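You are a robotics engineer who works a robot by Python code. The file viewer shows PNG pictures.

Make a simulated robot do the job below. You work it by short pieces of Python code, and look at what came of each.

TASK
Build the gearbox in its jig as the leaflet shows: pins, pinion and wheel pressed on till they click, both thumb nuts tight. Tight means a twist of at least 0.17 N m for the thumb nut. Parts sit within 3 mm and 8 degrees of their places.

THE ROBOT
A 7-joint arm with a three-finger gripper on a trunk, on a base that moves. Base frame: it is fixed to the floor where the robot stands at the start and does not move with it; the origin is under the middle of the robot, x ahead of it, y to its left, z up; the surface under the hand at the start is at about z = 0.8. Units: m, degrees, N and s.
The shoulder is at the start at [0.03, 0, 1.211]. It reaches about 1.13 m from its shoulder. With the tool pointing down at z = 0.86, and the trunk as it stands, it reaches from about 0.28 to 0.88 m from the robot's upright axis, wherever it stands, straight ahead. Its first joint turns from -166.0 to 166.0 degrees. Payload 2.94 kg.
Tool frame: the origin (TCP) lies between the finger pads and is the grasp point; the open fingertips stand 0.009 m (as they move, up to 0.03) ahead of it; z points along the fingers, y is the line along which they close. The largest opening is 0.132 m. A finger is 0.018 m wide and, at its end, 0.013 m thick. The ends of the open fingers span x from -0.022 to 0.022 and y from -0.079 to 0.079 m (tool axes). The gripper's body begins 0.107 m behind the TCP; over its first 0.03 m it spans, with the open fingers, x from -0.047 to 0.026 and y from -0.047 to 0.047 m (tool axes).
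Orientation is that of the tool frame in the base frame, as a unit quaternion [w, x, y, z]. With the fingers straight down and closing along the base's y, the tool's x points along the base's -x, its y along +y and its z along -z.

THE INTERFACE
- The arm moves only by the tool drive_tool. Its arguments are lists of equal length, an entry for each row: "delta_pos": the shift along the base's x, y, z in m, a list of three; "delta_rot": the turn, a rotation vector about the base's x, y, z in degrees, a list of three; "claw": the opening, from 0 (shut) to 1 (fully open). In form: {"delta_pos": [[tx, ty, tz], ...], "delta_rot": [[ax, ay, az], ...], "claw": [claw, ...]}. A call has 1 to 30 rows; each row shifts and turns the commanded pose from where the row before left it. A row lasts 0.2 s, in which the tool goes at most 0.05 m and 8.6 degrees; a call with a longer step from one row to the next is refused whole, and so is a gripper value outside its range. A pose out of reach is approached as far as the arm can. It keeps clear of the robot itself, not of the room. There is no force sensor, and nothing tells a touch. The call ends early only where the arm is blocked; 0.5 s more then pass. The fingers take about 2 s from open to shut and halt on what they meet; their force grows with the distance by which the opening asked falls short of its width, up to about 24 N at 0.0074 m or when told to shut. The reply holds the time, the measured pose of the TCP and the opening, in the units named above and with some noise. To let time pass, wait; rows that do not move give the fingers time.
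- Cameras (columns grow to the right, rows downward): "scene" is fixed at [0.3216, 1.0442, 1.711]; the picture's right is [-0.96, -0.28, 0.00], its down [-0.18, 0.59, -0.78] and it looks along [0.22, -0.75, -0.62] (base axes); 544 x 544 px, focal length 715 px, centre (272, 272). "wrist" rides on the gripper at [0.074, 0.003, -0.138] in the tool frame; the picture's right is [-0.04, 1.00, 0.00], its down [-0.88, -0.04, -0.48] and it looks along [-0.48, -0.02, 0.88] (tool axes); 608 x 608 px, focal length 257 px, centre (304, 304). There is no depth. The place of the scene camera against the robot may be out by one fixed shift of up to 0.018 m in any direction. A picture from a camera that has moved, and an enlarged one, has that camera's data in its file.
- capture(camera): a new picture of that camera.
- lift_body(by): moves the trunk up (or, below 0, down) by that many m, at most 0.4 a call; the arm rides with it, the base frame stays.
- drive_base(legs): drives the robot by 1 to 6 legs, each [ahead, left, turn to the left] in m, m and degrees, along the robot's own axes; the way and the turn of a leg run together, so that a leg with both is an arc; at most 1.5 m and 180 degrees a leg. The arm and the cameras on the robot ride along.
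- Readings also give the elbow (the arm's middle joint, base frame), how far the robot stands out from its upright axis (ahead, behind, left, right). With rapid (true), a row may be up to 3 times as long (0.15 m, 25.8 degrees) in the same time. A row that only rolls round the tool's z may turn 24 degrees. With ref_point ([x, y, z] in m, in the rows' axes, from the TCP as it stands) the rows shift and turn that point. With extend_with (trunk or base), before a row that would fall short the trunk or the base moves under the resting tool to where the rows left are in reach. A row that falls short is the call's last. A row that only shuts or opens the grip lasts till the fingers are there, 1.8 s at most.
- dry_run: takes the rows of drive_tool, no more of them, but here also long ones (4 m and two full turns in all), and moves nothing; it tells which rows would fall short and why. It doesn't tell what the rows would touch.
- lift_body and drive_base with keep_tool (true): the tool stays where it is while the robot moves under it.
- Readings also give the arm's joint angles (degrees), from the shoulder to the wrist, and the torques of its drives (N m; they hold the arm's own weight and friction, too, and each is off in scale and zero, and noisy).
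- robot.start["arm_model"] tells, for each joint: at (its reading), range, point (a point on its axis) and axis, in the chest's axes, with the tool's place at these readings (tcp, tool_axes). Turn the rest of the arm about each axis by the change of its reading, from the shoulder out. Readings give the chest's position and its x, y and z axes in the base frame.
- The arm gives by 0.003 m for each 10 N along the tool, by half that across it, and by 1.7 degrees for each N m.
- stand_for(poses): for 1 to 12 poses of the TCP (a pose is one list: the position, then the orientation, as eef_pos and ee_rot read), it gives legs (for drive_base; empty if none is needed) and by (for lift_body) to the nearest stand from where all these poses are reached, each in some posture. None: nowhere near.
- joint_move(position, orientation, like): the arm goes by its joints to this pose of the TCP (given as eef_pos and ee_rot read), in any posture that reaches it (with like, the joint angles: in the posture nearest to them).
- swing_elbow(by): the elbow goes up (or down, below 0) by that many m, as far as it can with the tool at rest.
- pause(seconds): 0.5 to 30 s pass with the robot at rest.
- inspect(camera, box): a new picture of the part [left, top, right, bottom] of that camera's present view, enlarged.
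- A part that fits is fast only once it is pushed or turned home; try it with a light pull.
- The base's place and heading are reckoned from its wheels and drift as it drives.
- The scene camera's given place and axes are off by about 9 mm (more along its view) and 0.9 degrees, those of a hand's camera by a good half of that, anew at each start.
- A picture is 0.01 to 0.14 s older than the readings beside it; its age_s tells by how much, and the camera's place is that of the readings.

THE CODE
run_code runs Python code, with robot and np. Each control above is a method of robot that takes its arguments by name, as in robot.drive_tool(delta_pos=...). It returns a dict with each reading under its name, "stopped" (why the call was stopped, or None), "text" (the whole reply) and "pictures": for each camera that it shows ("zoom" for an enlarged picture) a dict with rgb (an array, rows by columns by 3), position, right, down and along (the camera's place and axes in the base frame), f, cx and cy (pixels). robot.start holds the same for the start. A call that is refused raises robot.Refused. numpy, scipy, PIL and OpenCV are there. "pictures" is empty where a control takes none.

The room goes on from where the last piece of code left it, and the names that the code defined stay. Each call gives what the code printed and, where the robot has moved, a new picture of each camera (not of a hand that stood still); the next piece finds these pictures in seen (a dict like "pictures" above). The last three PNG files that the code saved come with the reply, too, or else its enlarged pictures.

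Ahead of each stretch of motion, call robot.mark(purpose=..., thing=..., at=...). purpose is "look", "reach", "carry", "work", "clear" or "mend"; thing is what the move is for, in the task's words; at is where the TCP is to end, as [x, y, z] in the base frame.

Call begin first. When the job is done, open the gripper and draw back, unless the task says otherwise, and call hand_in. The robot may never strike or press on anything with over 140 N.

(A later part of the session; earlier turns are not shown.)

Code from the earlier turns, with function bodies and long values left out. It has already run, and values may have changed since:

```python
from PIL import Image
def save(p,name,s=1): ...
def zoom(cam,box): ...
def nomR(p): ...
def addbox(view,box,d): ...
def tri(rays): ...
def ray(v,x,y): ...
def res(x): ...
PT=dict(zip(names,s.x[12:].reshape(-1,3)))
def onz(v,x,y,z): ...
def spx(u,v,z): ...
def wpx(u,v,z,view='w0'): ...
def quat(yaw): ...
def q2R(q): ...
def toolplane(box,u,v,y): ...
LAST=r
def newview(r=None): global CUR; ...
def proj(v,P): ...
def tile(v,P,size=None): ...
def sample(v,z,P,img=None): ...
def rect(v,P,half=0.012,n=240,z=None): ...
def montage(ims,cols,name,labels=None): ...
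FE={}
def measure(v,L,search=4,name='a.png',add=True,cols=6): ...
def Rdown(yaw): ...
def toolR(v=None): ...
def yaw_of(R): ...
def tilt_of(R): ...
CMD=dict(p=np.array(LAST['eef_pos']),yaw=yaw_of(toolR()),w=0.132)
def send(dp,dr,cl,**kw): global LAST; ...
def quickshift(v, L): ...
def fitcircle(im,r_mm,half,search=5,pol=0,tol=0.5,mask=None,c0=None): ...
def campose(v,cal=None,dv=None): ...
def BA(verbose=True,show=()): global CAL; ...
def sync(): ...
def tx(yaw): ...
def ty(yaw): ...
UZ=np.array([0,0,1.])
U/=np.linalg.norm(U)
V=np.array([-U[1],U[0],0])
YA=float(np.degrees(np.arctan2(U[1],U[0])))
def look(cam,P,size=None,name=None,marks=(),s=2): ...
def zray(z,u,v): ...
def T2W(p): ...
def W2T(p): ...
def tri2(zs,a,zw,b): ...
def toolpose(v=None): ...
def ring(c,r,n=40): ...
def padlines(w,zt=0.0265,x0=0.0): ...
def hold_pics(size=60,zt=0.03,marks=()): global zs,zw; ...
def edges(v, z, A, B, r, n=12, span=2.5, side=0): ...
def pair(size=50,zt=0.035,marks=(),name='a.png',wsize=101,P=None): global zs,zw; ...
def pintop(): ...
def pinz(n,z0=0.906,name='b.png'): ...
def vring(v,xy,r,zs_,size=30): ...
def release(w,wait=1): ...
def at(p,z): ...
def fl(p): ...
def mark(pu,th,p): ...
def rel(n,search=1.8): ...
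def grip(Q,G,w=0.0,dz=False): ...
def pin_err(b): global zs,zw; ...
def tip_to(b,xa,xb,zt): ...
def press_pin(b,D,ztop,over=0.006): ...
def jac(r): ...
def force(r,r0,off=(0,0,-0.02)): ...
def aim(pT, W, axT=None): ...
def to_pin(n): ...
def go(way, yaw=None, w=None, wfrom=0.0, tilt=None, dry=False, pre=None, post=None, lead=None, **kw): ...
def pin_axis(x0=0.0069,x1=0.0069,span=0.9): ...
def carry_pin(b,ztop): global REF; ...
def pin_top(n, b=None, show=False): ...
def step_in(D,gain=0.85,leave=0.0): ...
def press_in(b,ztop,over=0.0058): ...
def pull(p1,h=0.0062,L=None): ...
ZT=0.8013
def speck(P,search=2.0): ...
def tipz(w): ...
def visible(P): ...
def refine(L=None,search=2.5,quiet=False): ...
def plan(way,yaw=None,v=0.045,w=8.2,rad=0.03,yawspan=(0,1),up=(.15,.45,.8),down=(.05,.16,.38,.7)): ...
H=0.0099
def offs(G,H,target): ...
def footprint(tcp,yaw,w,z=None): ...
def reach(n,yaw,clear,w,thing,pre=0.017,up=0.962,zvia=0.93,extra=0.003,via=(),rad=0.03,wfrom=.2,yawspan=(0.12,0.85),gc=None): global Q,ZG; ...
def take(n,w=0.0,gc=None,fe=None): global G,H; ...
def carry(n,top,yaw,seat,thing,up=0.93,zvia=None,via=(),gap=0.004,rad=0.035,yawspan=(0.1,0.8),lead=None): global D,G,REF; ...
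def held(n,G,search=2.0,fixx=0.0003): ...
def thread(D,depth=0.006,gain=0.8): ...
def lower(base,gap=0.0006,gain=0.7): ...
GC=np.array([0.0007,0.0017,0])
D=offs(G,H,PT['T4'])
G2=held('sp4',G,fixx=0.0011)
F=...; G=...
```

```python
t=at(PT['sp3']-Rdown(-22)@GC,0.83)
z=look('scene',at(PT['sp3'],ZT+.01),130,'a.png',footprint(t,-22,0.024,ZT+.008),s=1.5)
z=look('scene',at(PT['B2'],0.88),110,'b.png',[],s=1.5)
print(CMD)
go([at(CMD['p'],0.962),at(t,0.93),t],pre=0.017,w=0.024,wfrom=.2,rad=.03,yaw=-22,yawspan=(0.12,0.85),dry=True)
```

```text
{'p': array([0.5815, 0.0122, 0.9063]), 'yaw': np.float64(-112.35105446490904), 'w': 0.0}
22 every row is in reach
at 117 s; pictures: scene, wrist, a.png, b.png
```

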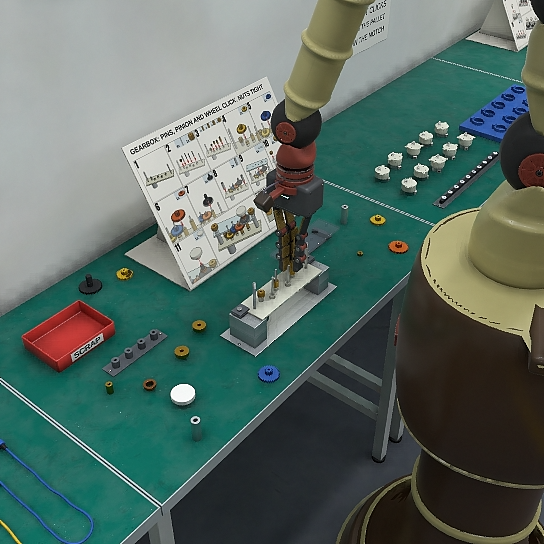

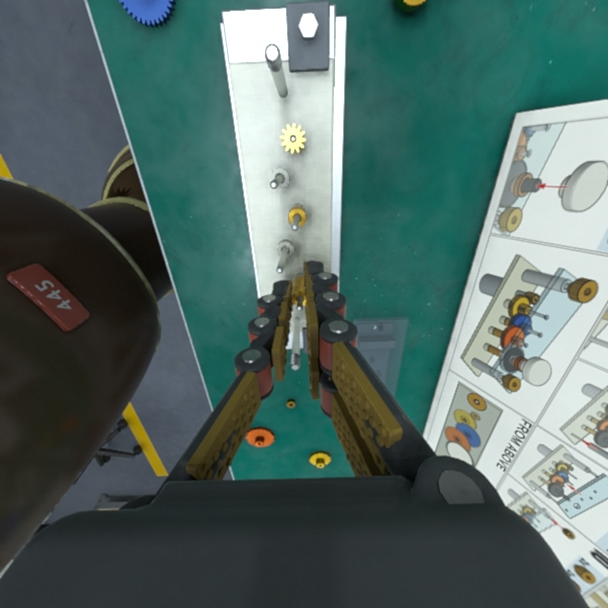

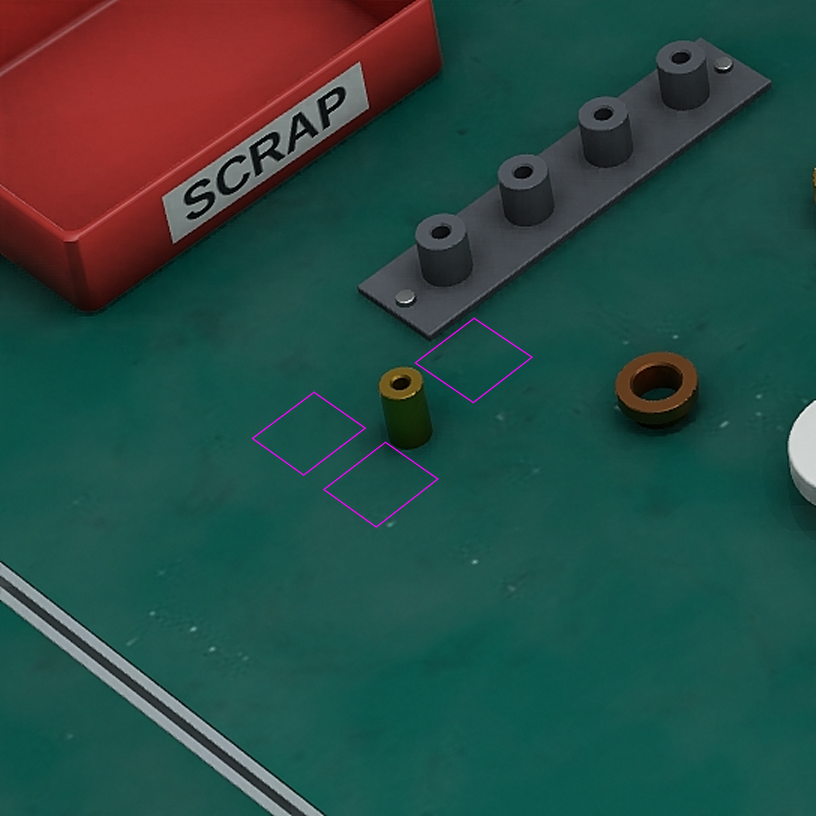

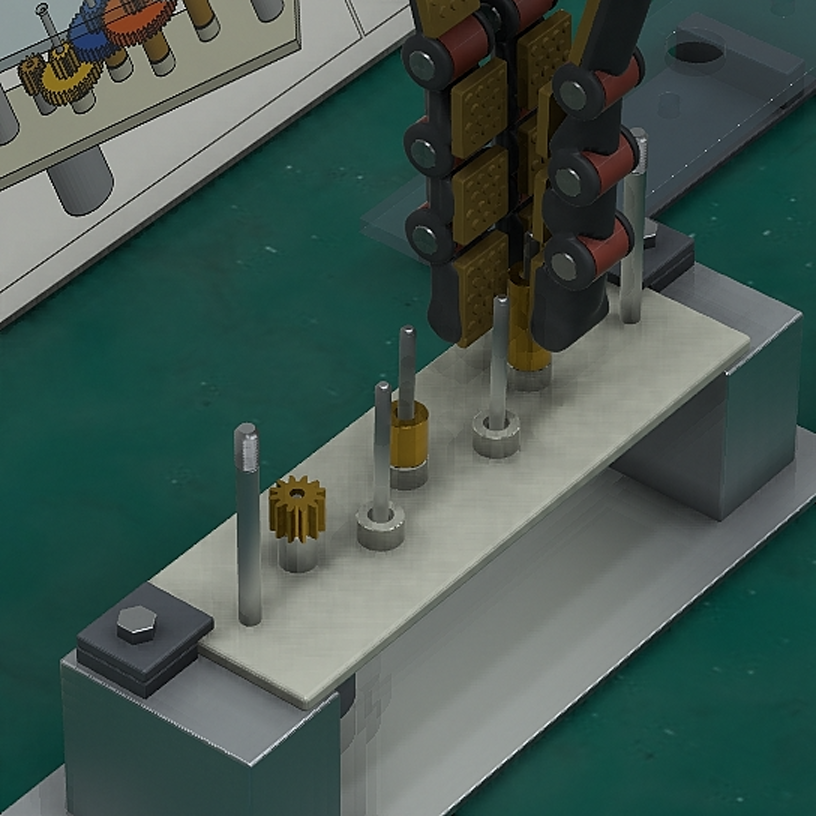

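```python
reach('sp3',-22,0.008,0.024,'spacer')
```

```text
w69 t=121.8 pos [0.8107 0.3259 0.8388] err [ 0.5 -1.9 -0.3] yaw -21.93 (+0.07) tilt [-0.14  0.05] w 23.9 tq [-0.97, -35.01, -24.13, -7.78, 0.07, -0.3, -0.13] 
 refined 24/25 [0.8117 0.3269 0.8377] -cmd [ 1.54 -0.9  -1.41] yaw -21.89 [-0.13  0.06]
sp3 in tool [ 2.48  1.98 16.69]
at 122 s; pictures: scene, wrist, a.png
```

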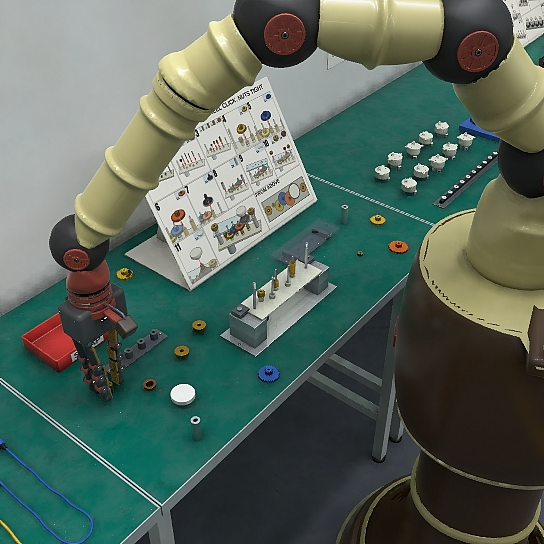

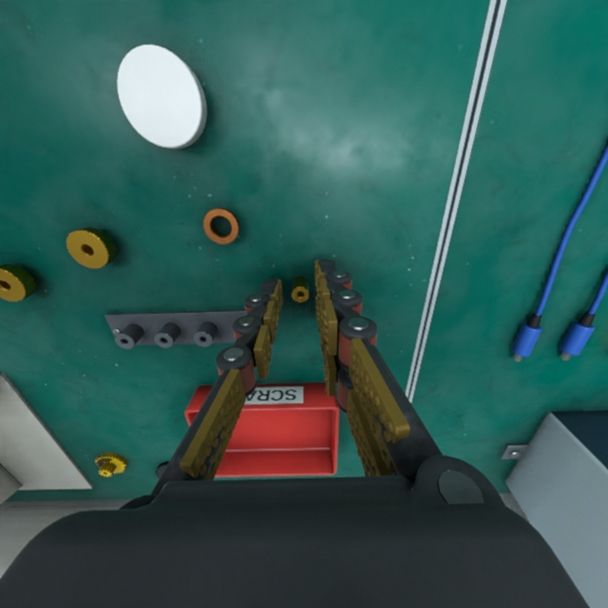

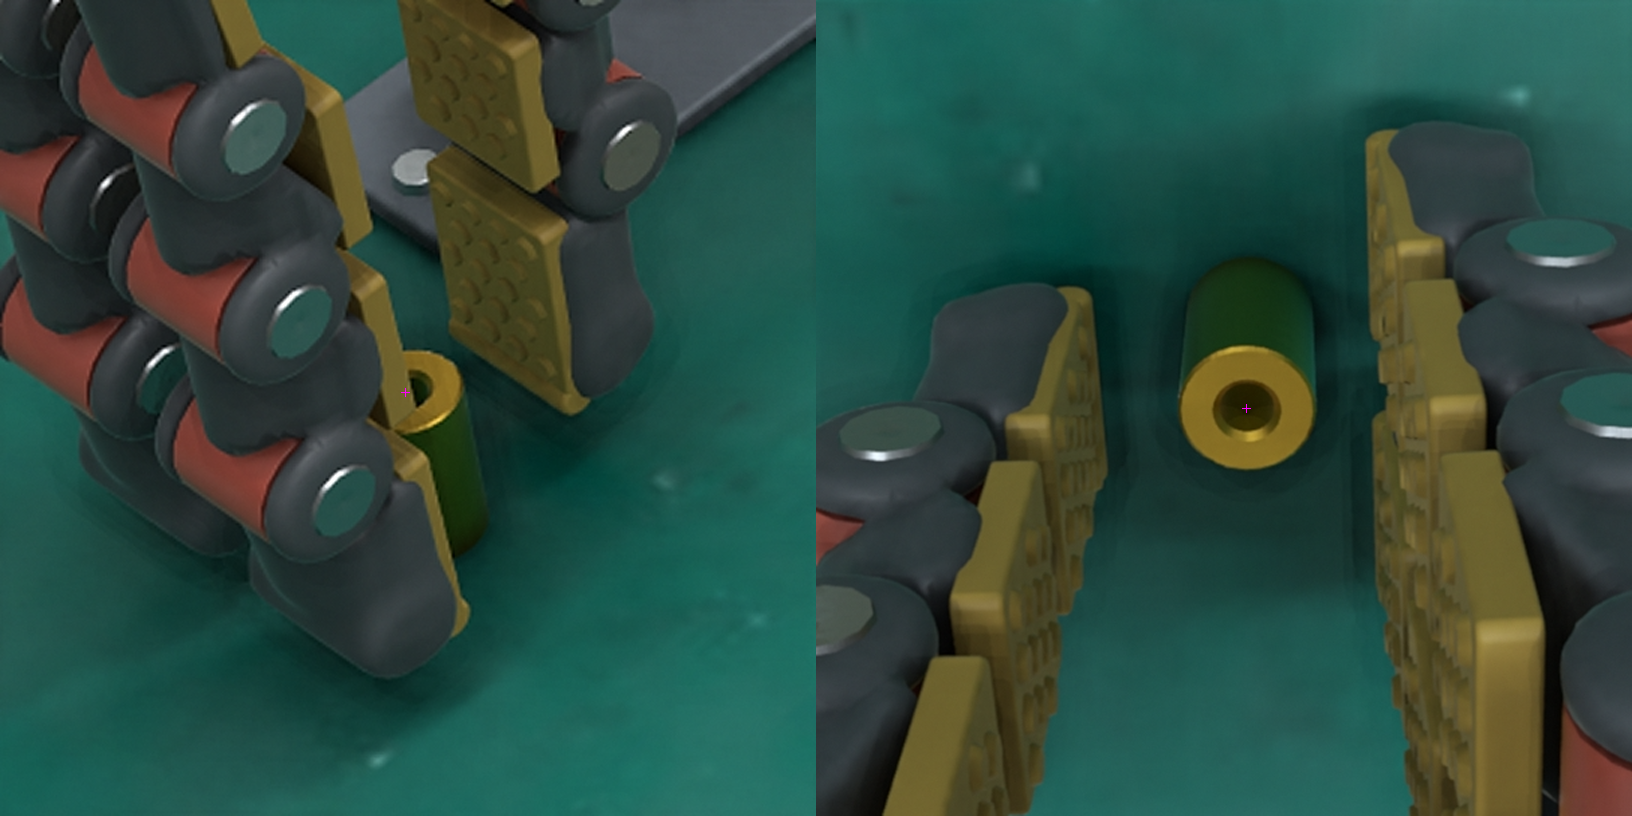

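```python
take('sp3',fe=(2.9,1))
z=look('scene',at(PT['B3'],0.885),90,'b.png',[PT['T1'],PT['T2'],PT['T3'],PT['T4']],s=1.5)
```

```text
corr [-1.5496  0.9153 -1.584 ]
w70 t=123.0 pos [0.8092 0.3278 0.8349] err [ 0.5 -0.9 -2.6] yaw -21.92 (+0.08) tilt [-0.23  0.1 ] w 8.7 tq [-1.14, -34.65, -24.49, -8.17, 0.06, -0.21, -0.18] 
 refined 24/25 [0.8105 0.3287 0.836 ] -cmd [ 1.89 -0.05 -1.52] yaw -21.89 [-0.18  0.1 ]
sp3 in tool [ 0.8   1.81 14.05] r 2.88 f 0.84
at 123 s; pictures: scene, wrist, c.png, b.png
```

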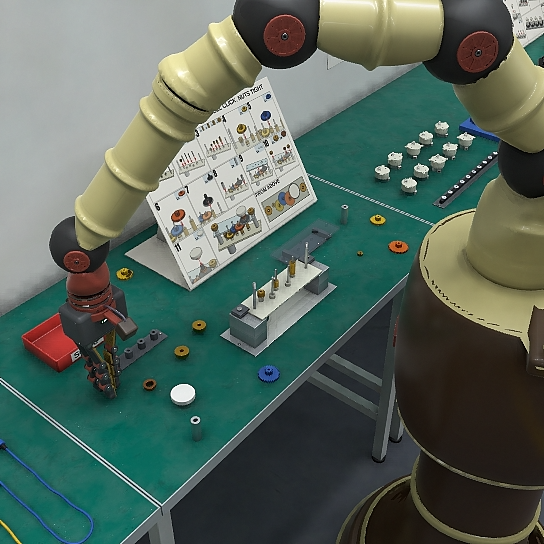

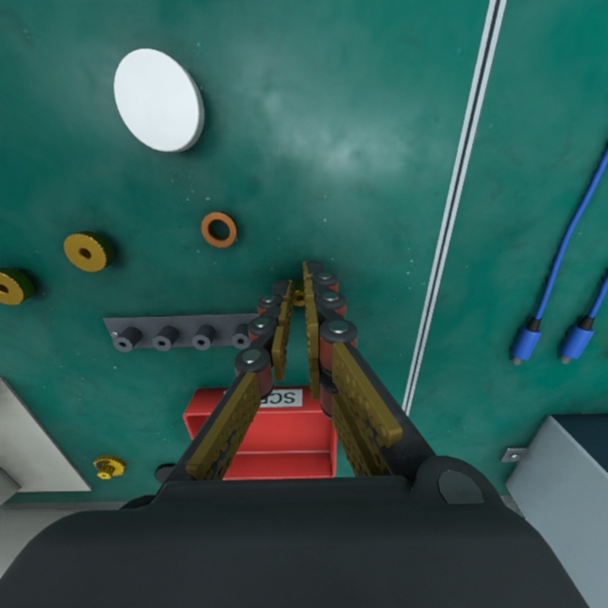

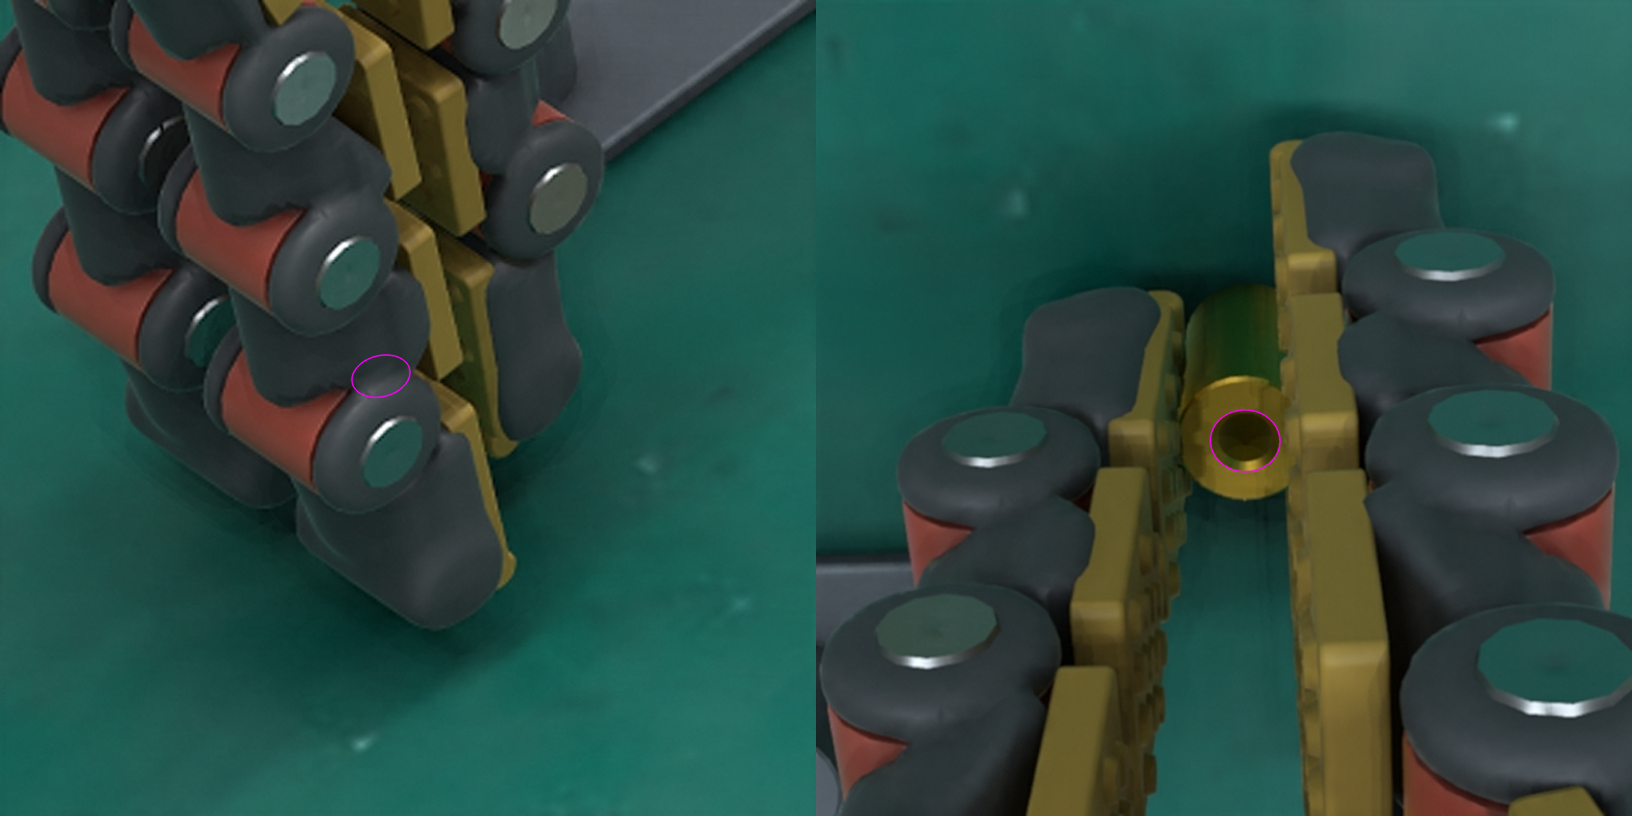

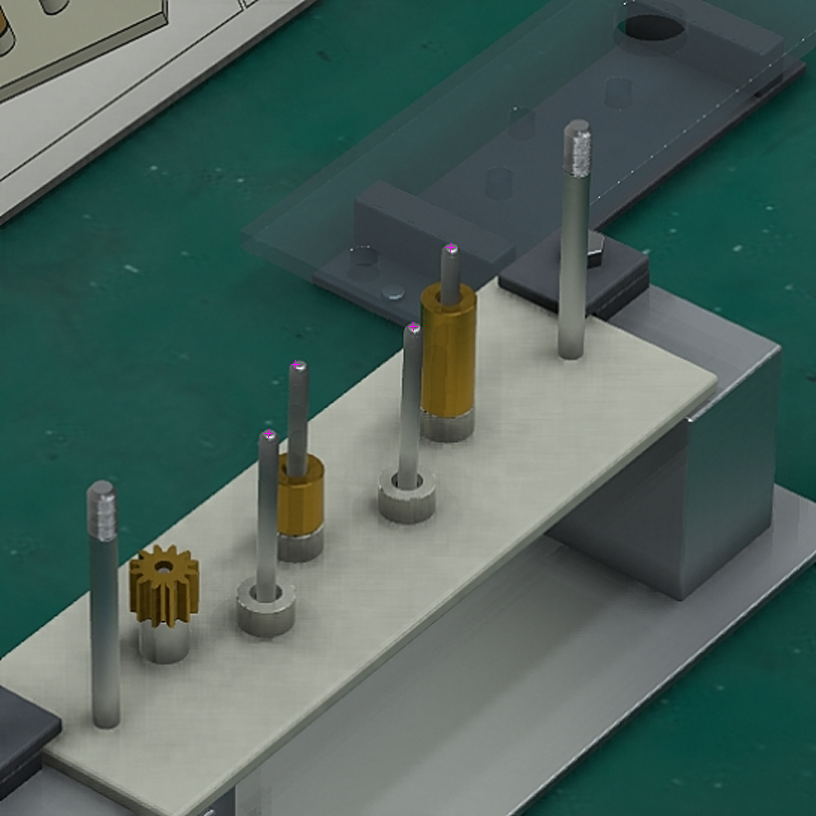

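```python
carry('sp3',PT['T3'],YA+180,0.8661,'spacer')
```

```text
w71 t=127.2 pos [0.5853 0.0399 0.9438] err [ 0.6  0.1 -0.1] yaw 67.58 (-0.07) tilt [-0.18  0.17] w 8.7 tq [-1.51, -16.42, -18.92, -6.1, -0.09, -0.09, -0.1] 
 refined 18/18 [0.5857 0.0407 0.944 ] -cmd [1.06 0.84 0.15] yaw 67.66 [-0.12  0.24]
sp3 in tool [ 0.8   1.85 14.02] r 2.83 f 1.00
to target [-0.96 -0.82 -4.19]
at 127 s; pictures: scene, wrist, a.png
```

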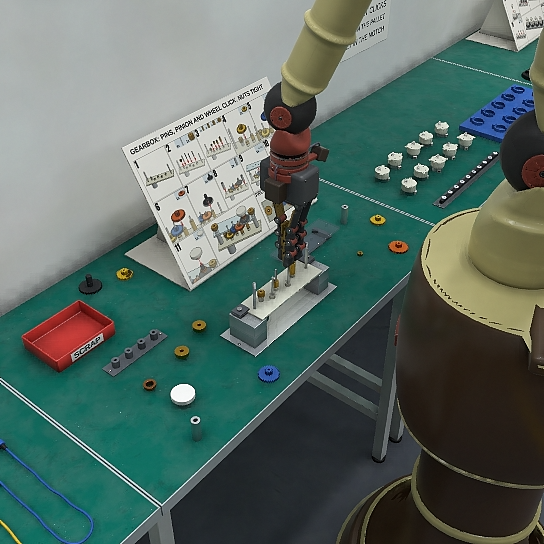

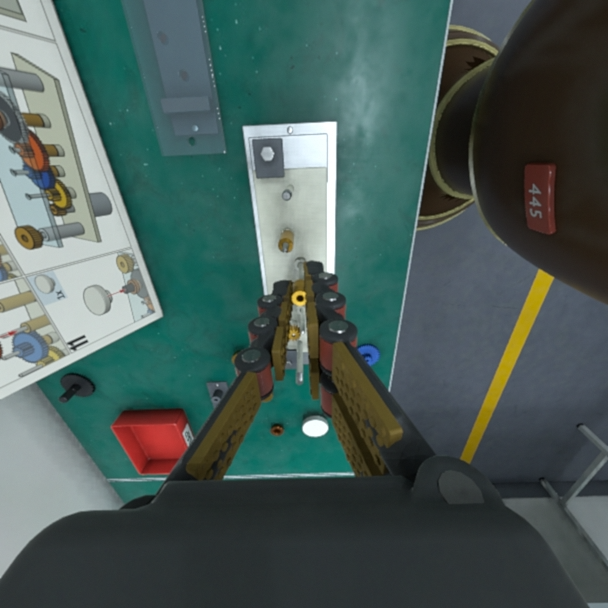

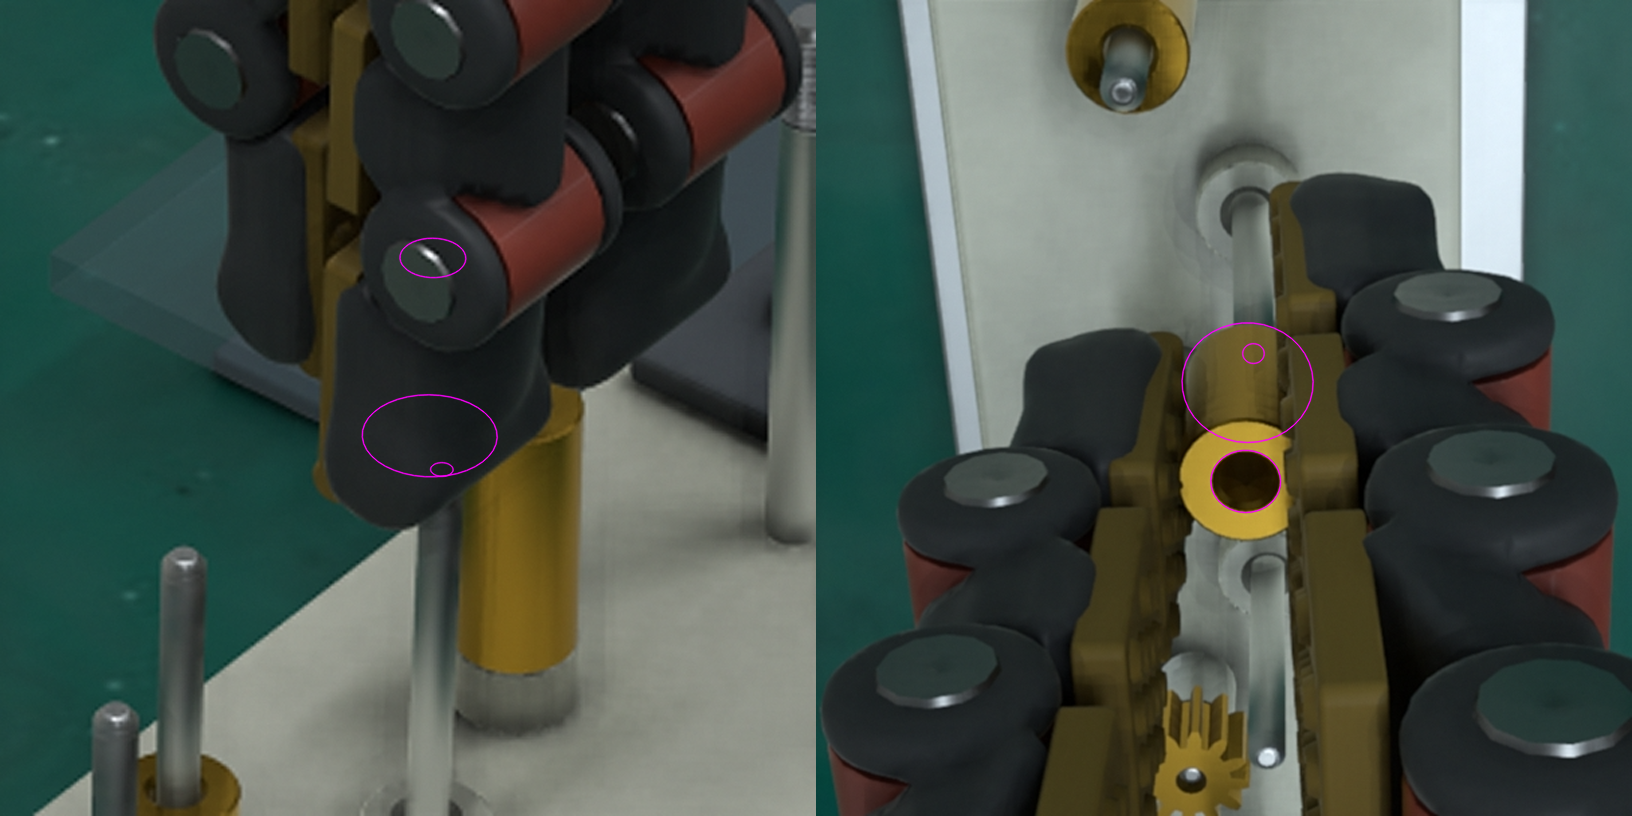

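```python
KEEP={}
def keep(name,P,size=None):
    z=tile(CUR,np.array(P),size);KEEP[(CUR,name)]=z;return z
keep('cov',[0.585,-0.125,0.815],160);keep('SB',PT['SB'],101);keep('T4',PT['T4'],101)
F=thread(D)
if abs(F[2])<2.5 and np.hypot(F[0],F[1])<2.5: lower(PT['B3'])
pair(50,zt=.03)
Image.fromarray(KEEP[('w71','cov')]['rgb']).save('b.png')
```

```text
w72 t=128.5 pos [0.5832 0.0379 0.934 ] err [-0.7 -1.3  0.3] yaw 67.68 (+0.03) tilt [-0.04  0.19] w 8.7 tq [-0.88, -17.55, -18.7, -5.44, 0.01, -0.26, -0.16] 
 refined 16/17 [0.5843 0.0397 0.9337] -cmd [0.39 0.5  0.02] yaw 67.66 [-0.04  0.23]
F [0.  0.4 0.2]
w73 t=130.0 pos [0.5836 0.0376 0.9012] err [-1.2 -1.9  0.8] yaw 67.66 (+0.01) tilt [-0.07  0.12] w 8.7 tq [-1.71, -17.94, -17.9, -4.29, 0.01, -0.2, -0.16] 
 refined 15/16 [0.5853 0.0397 0.9008] -cmd [0.51 0.25 0.47] yaw 67.65 [-0.03  0.22]
F [ 0.6 -0.8  0.8]
to target [ 0.25  0.37 -1.05]
at 130 s; pictures: scene, wrist, a.png, b.png
```

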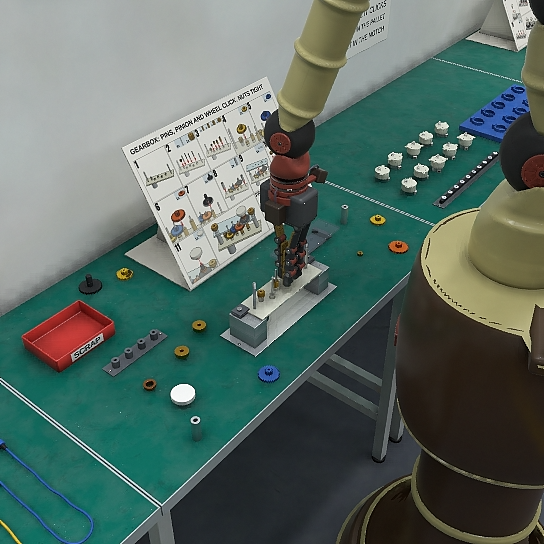

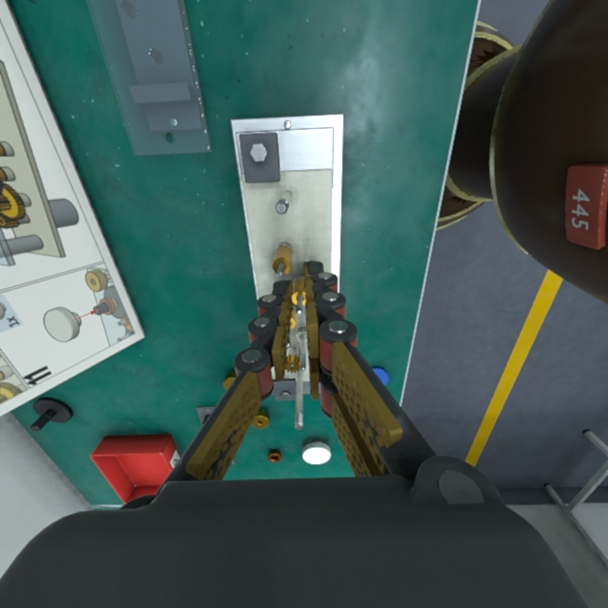

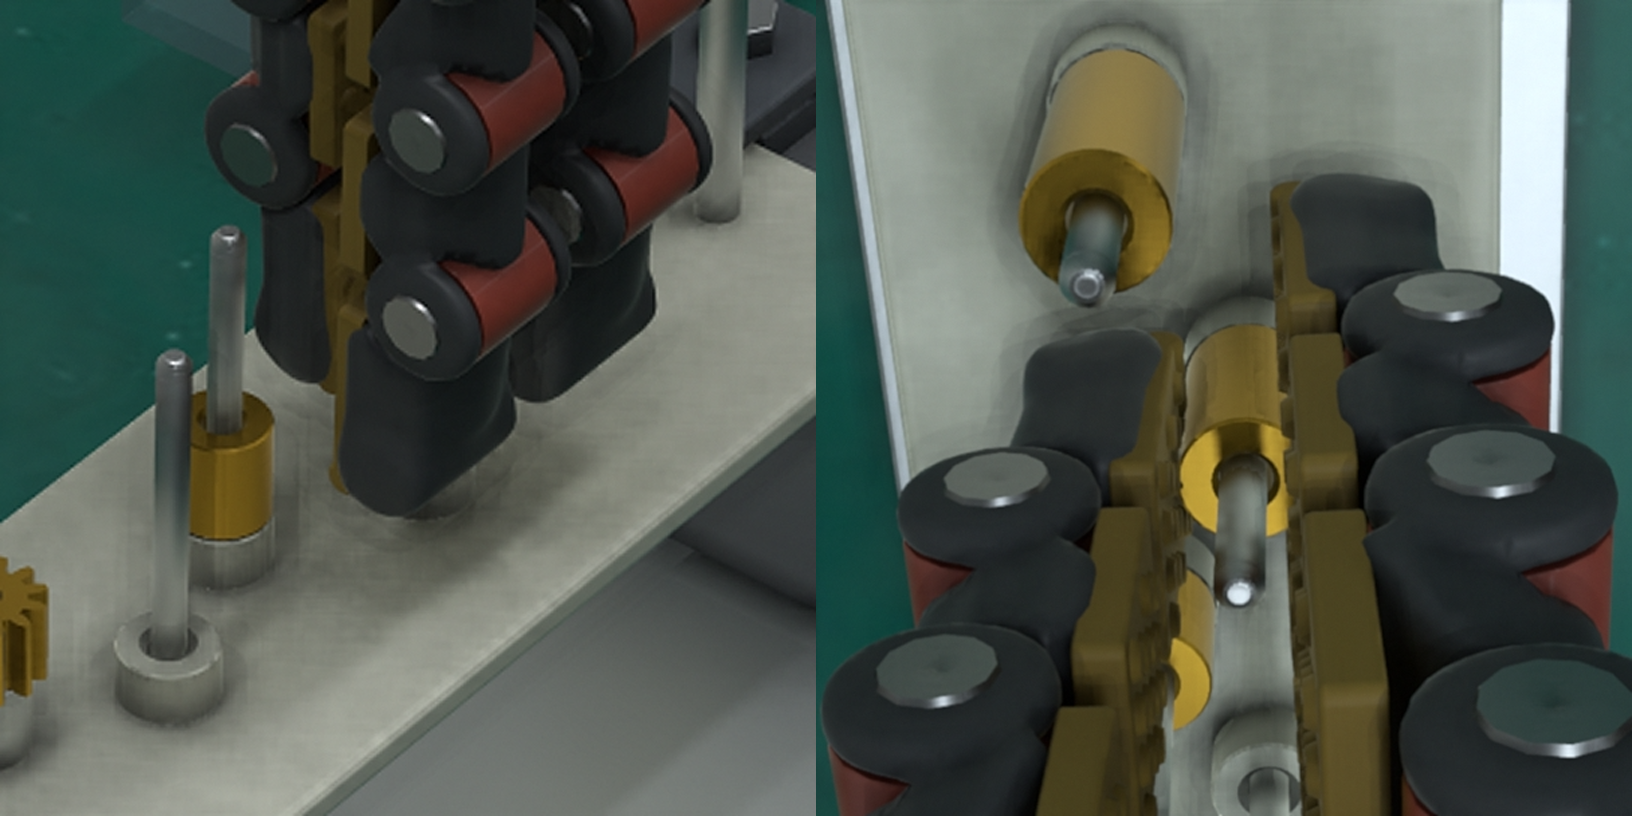

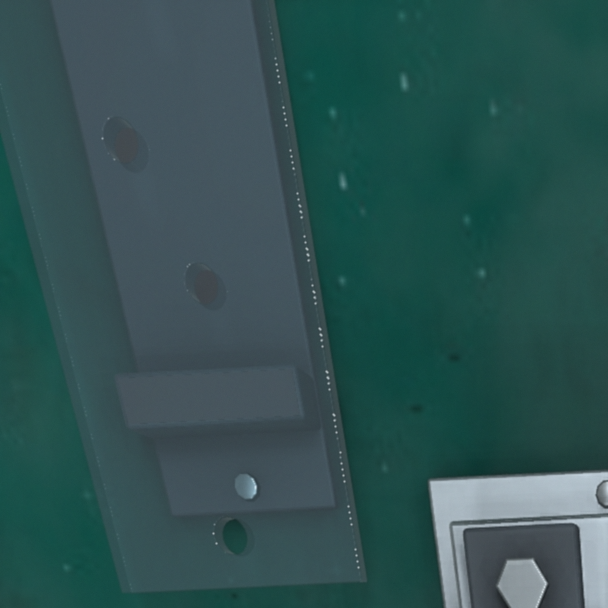

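```python
keep('SB',PT['SB'],101);keep('cov',[0.59,-0.11,0.815],160)
reach('sp1',YA+180,0.0005,0.021,'spacer',via=[at(PT['sp1']+np.array([.035,.075,0]),0.955)],zvia=0.89,extra=0.004)
```

```text
w74 t=134.5 pos [ 0.4846 -0.1686  0.8311] err [-0.8 -0.4 -1.3] yaw 67.61 (-0.04) tilt [-0.04  0.13] w 20.9 tq [-1.46, -19.65, -18.07, -3.56, -0.11, -0.34, -0.12] 
 refined 7/12 [ 0.4844 -0.1675  0.8318] -cmd [-1.    0.7  -0.55] yaw 67.69 [0.06 0.05]
sp1 in tool [ 0.52  0.48 25.04]
at 134 s; pictures: scene, wrist, a.png
```

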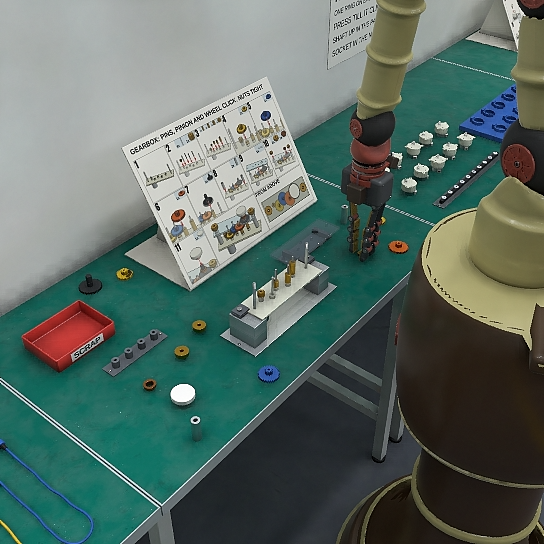

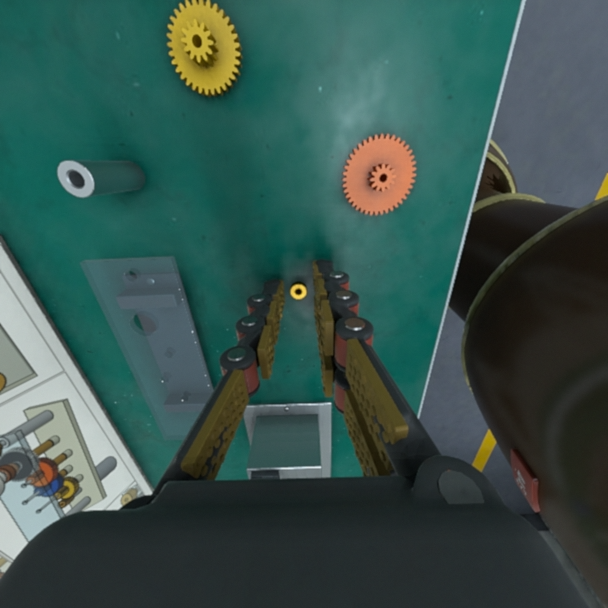

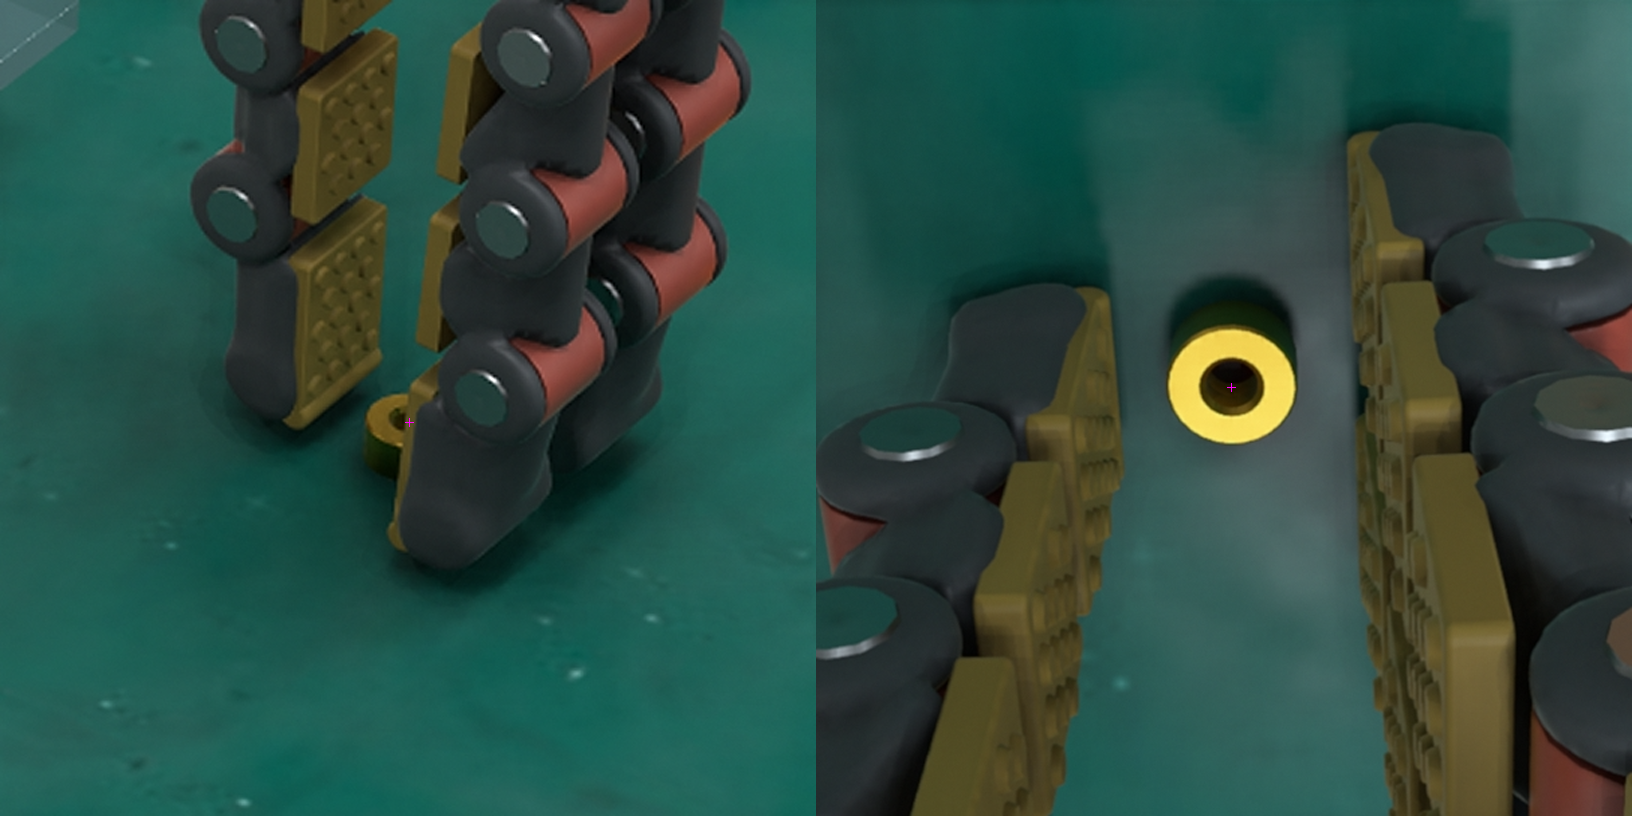

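```python
c1=keep('cov1',[0.545,-0.205,0.817],101);c2=keep('cov2',[0.565,-0.16,0.817],101);c3=keep('cov3',[0.585,-0.11,0.817],101);y=keep('yel',PT['yel'],101)
montage([c1['rgb'],c2['rgb'],c3['rgb'],y['rgb']],2,'b.png')
ZG-=0.0002
take('sp1',fe=(2.9,1))
```

```text
corr [ 1.1934 -0.2898 -3.6507]
w75 t=135.7 pos [ 0.4843 -0.1685  0.8292] err [-2.3 -0.   0.5] yaw 67.61 (-0.04) tilt [0.08 0.07] w 9.1 tq [-1.38, -20.17, -18.08, -3.01, -0.08, -0.21, -0.13] 
 refined 11/14 [ 0.4851 -0.1672  0.8279] -cmd [-1.49  1.27 -0.84] yaw 67.69 [0.14 0.14]
sp1 in tool [ 0.8   1.85 20.19] r 2.85 f 1.00
at 136 s; pictures: scene, wrist, b.png, c.png
```

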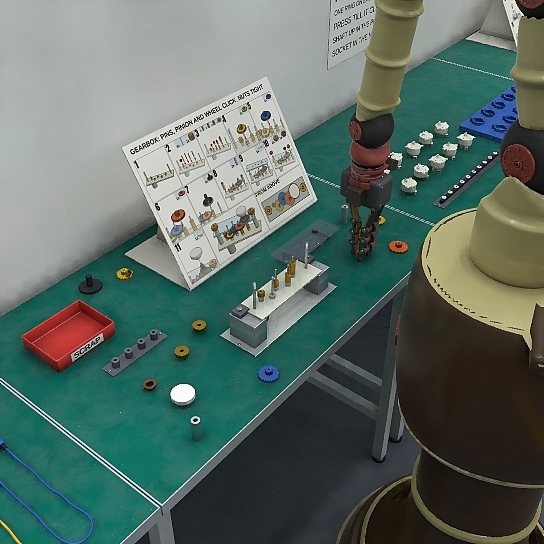

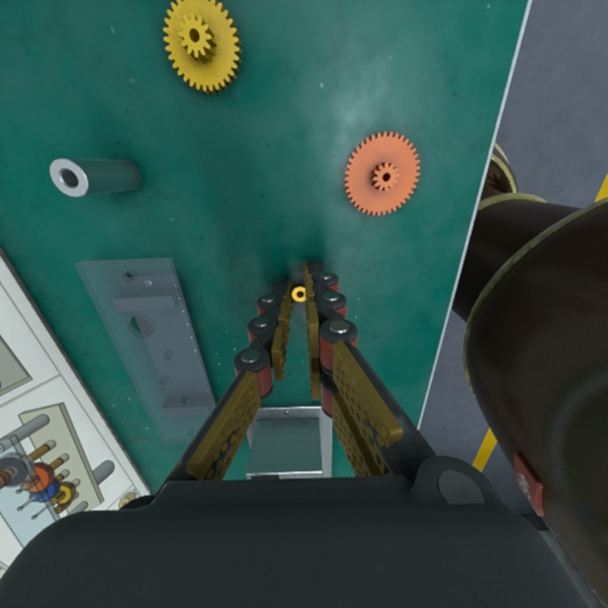

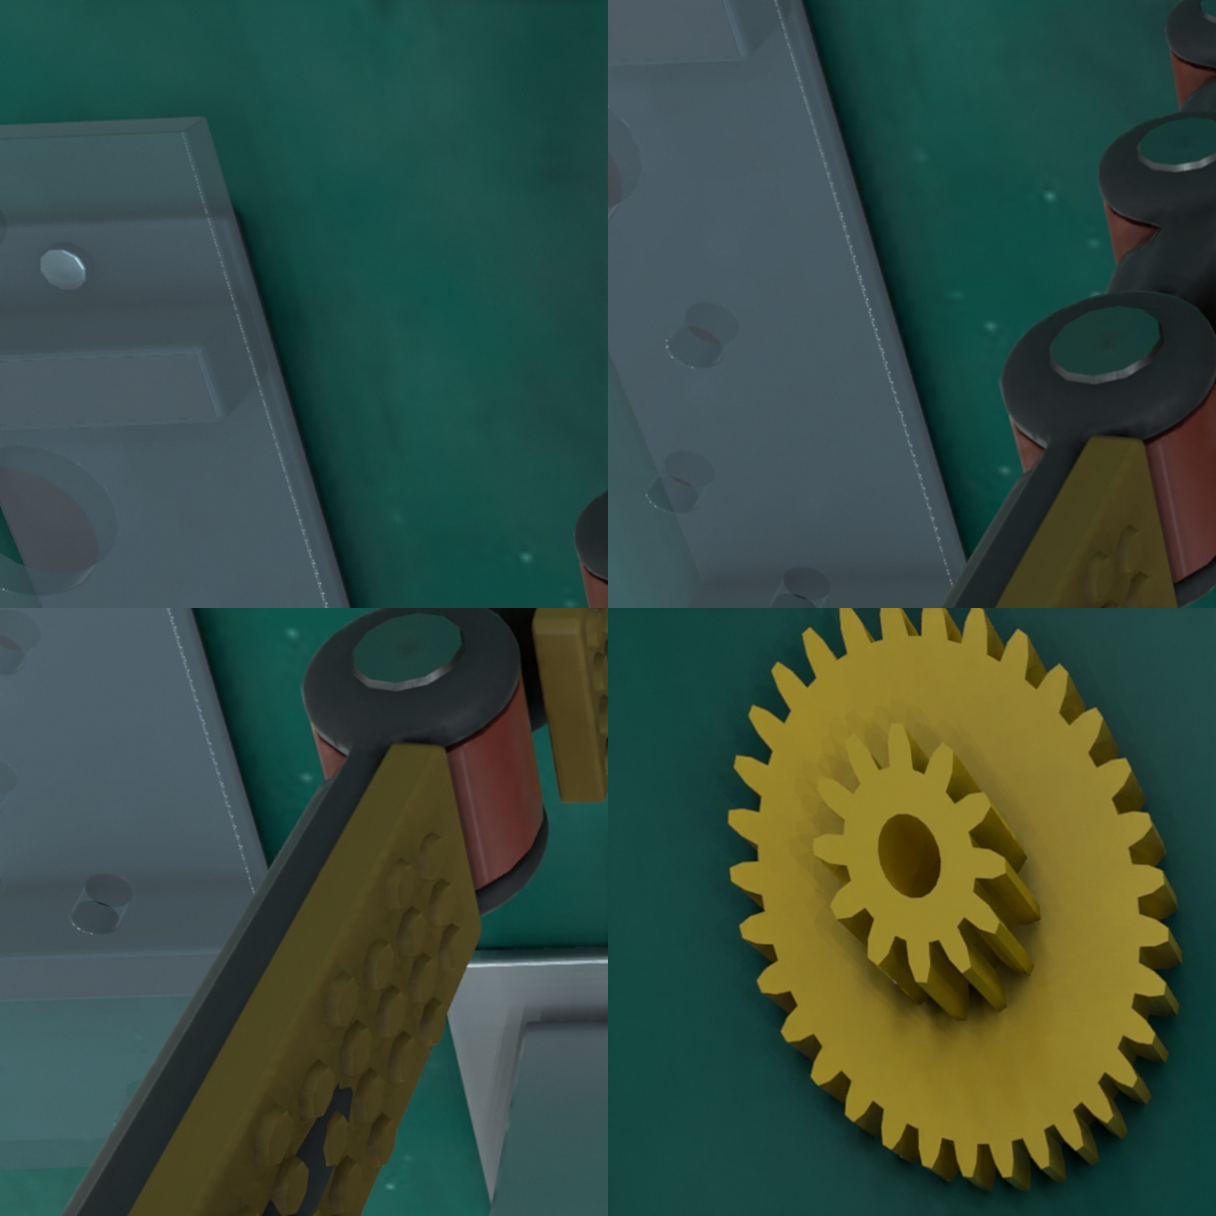

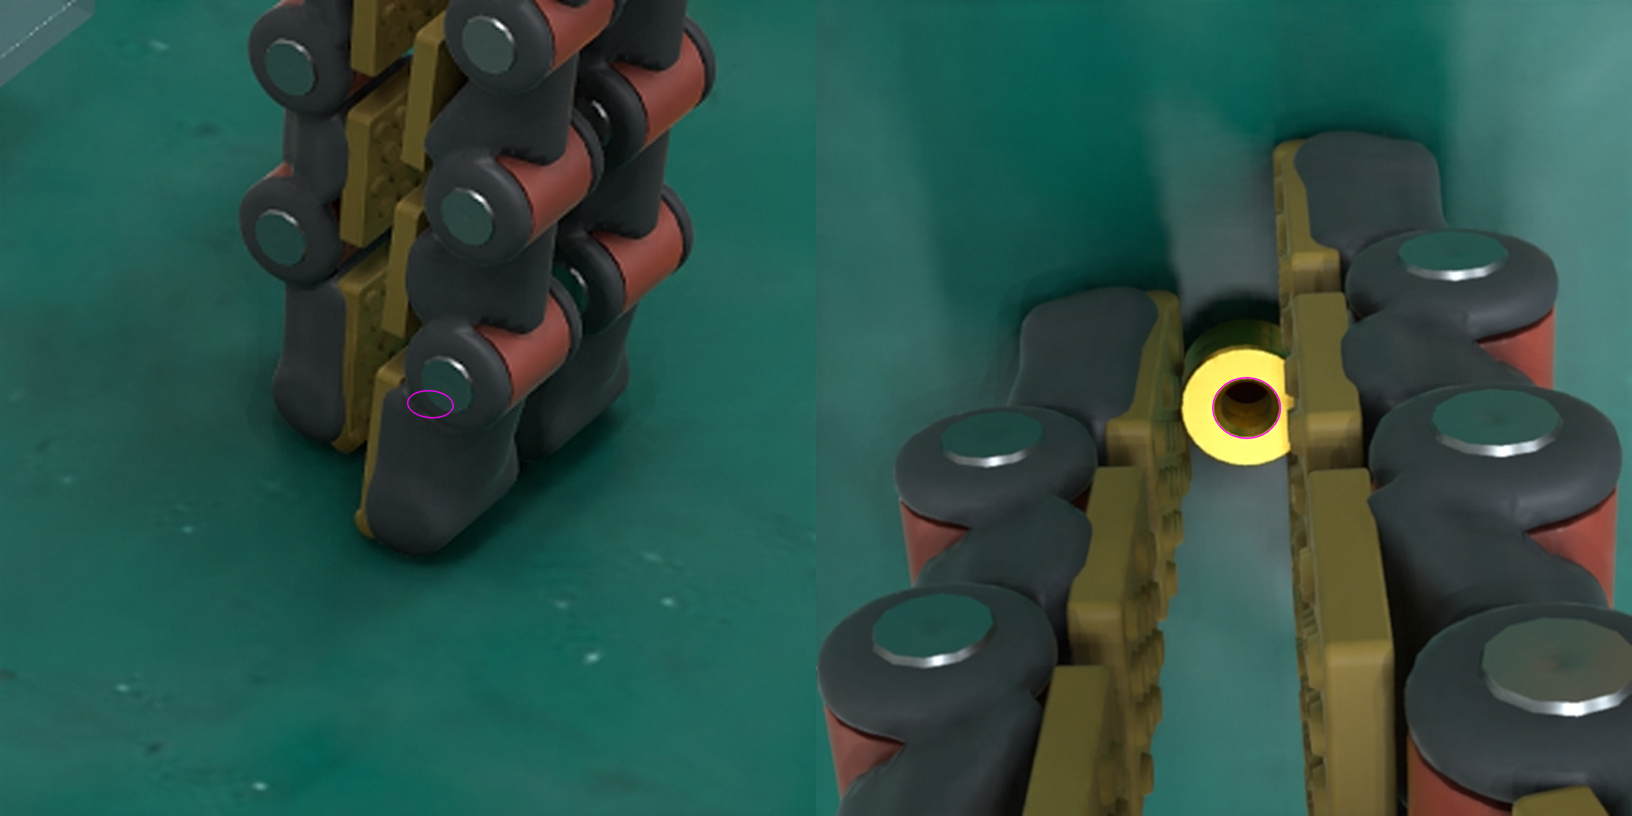

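```python
carry('sp1',PT['T1'],YA+180,0.8661,'spacer',up=0.92,via=[np.array([0.53,-0.07,0.963])])
```

```text
w76 t=139.7 pos [0.6027 0.0803 0.9355] err [-0.1 -0.9 -0.3] yaw 67.60 (-0.05) tilt [-0.03  0.2 ] w 9.1 tq [-1.24, -17.84, -19.11, -5.78, -0.09, -0.16, -0.08] 
 refined 17/20 [0.6038 0.0819 0.936 ] -cmd [1.03 0.69 0.25] yaw 67.62 [-0.03  0.12]
sp1 in tool [ 0.8   1.87 20.11] r 2.84 f 1.00
to target [-0.97 -0.69 -4.33]
at 140 s; pictures: scene, wrist, a.png
```

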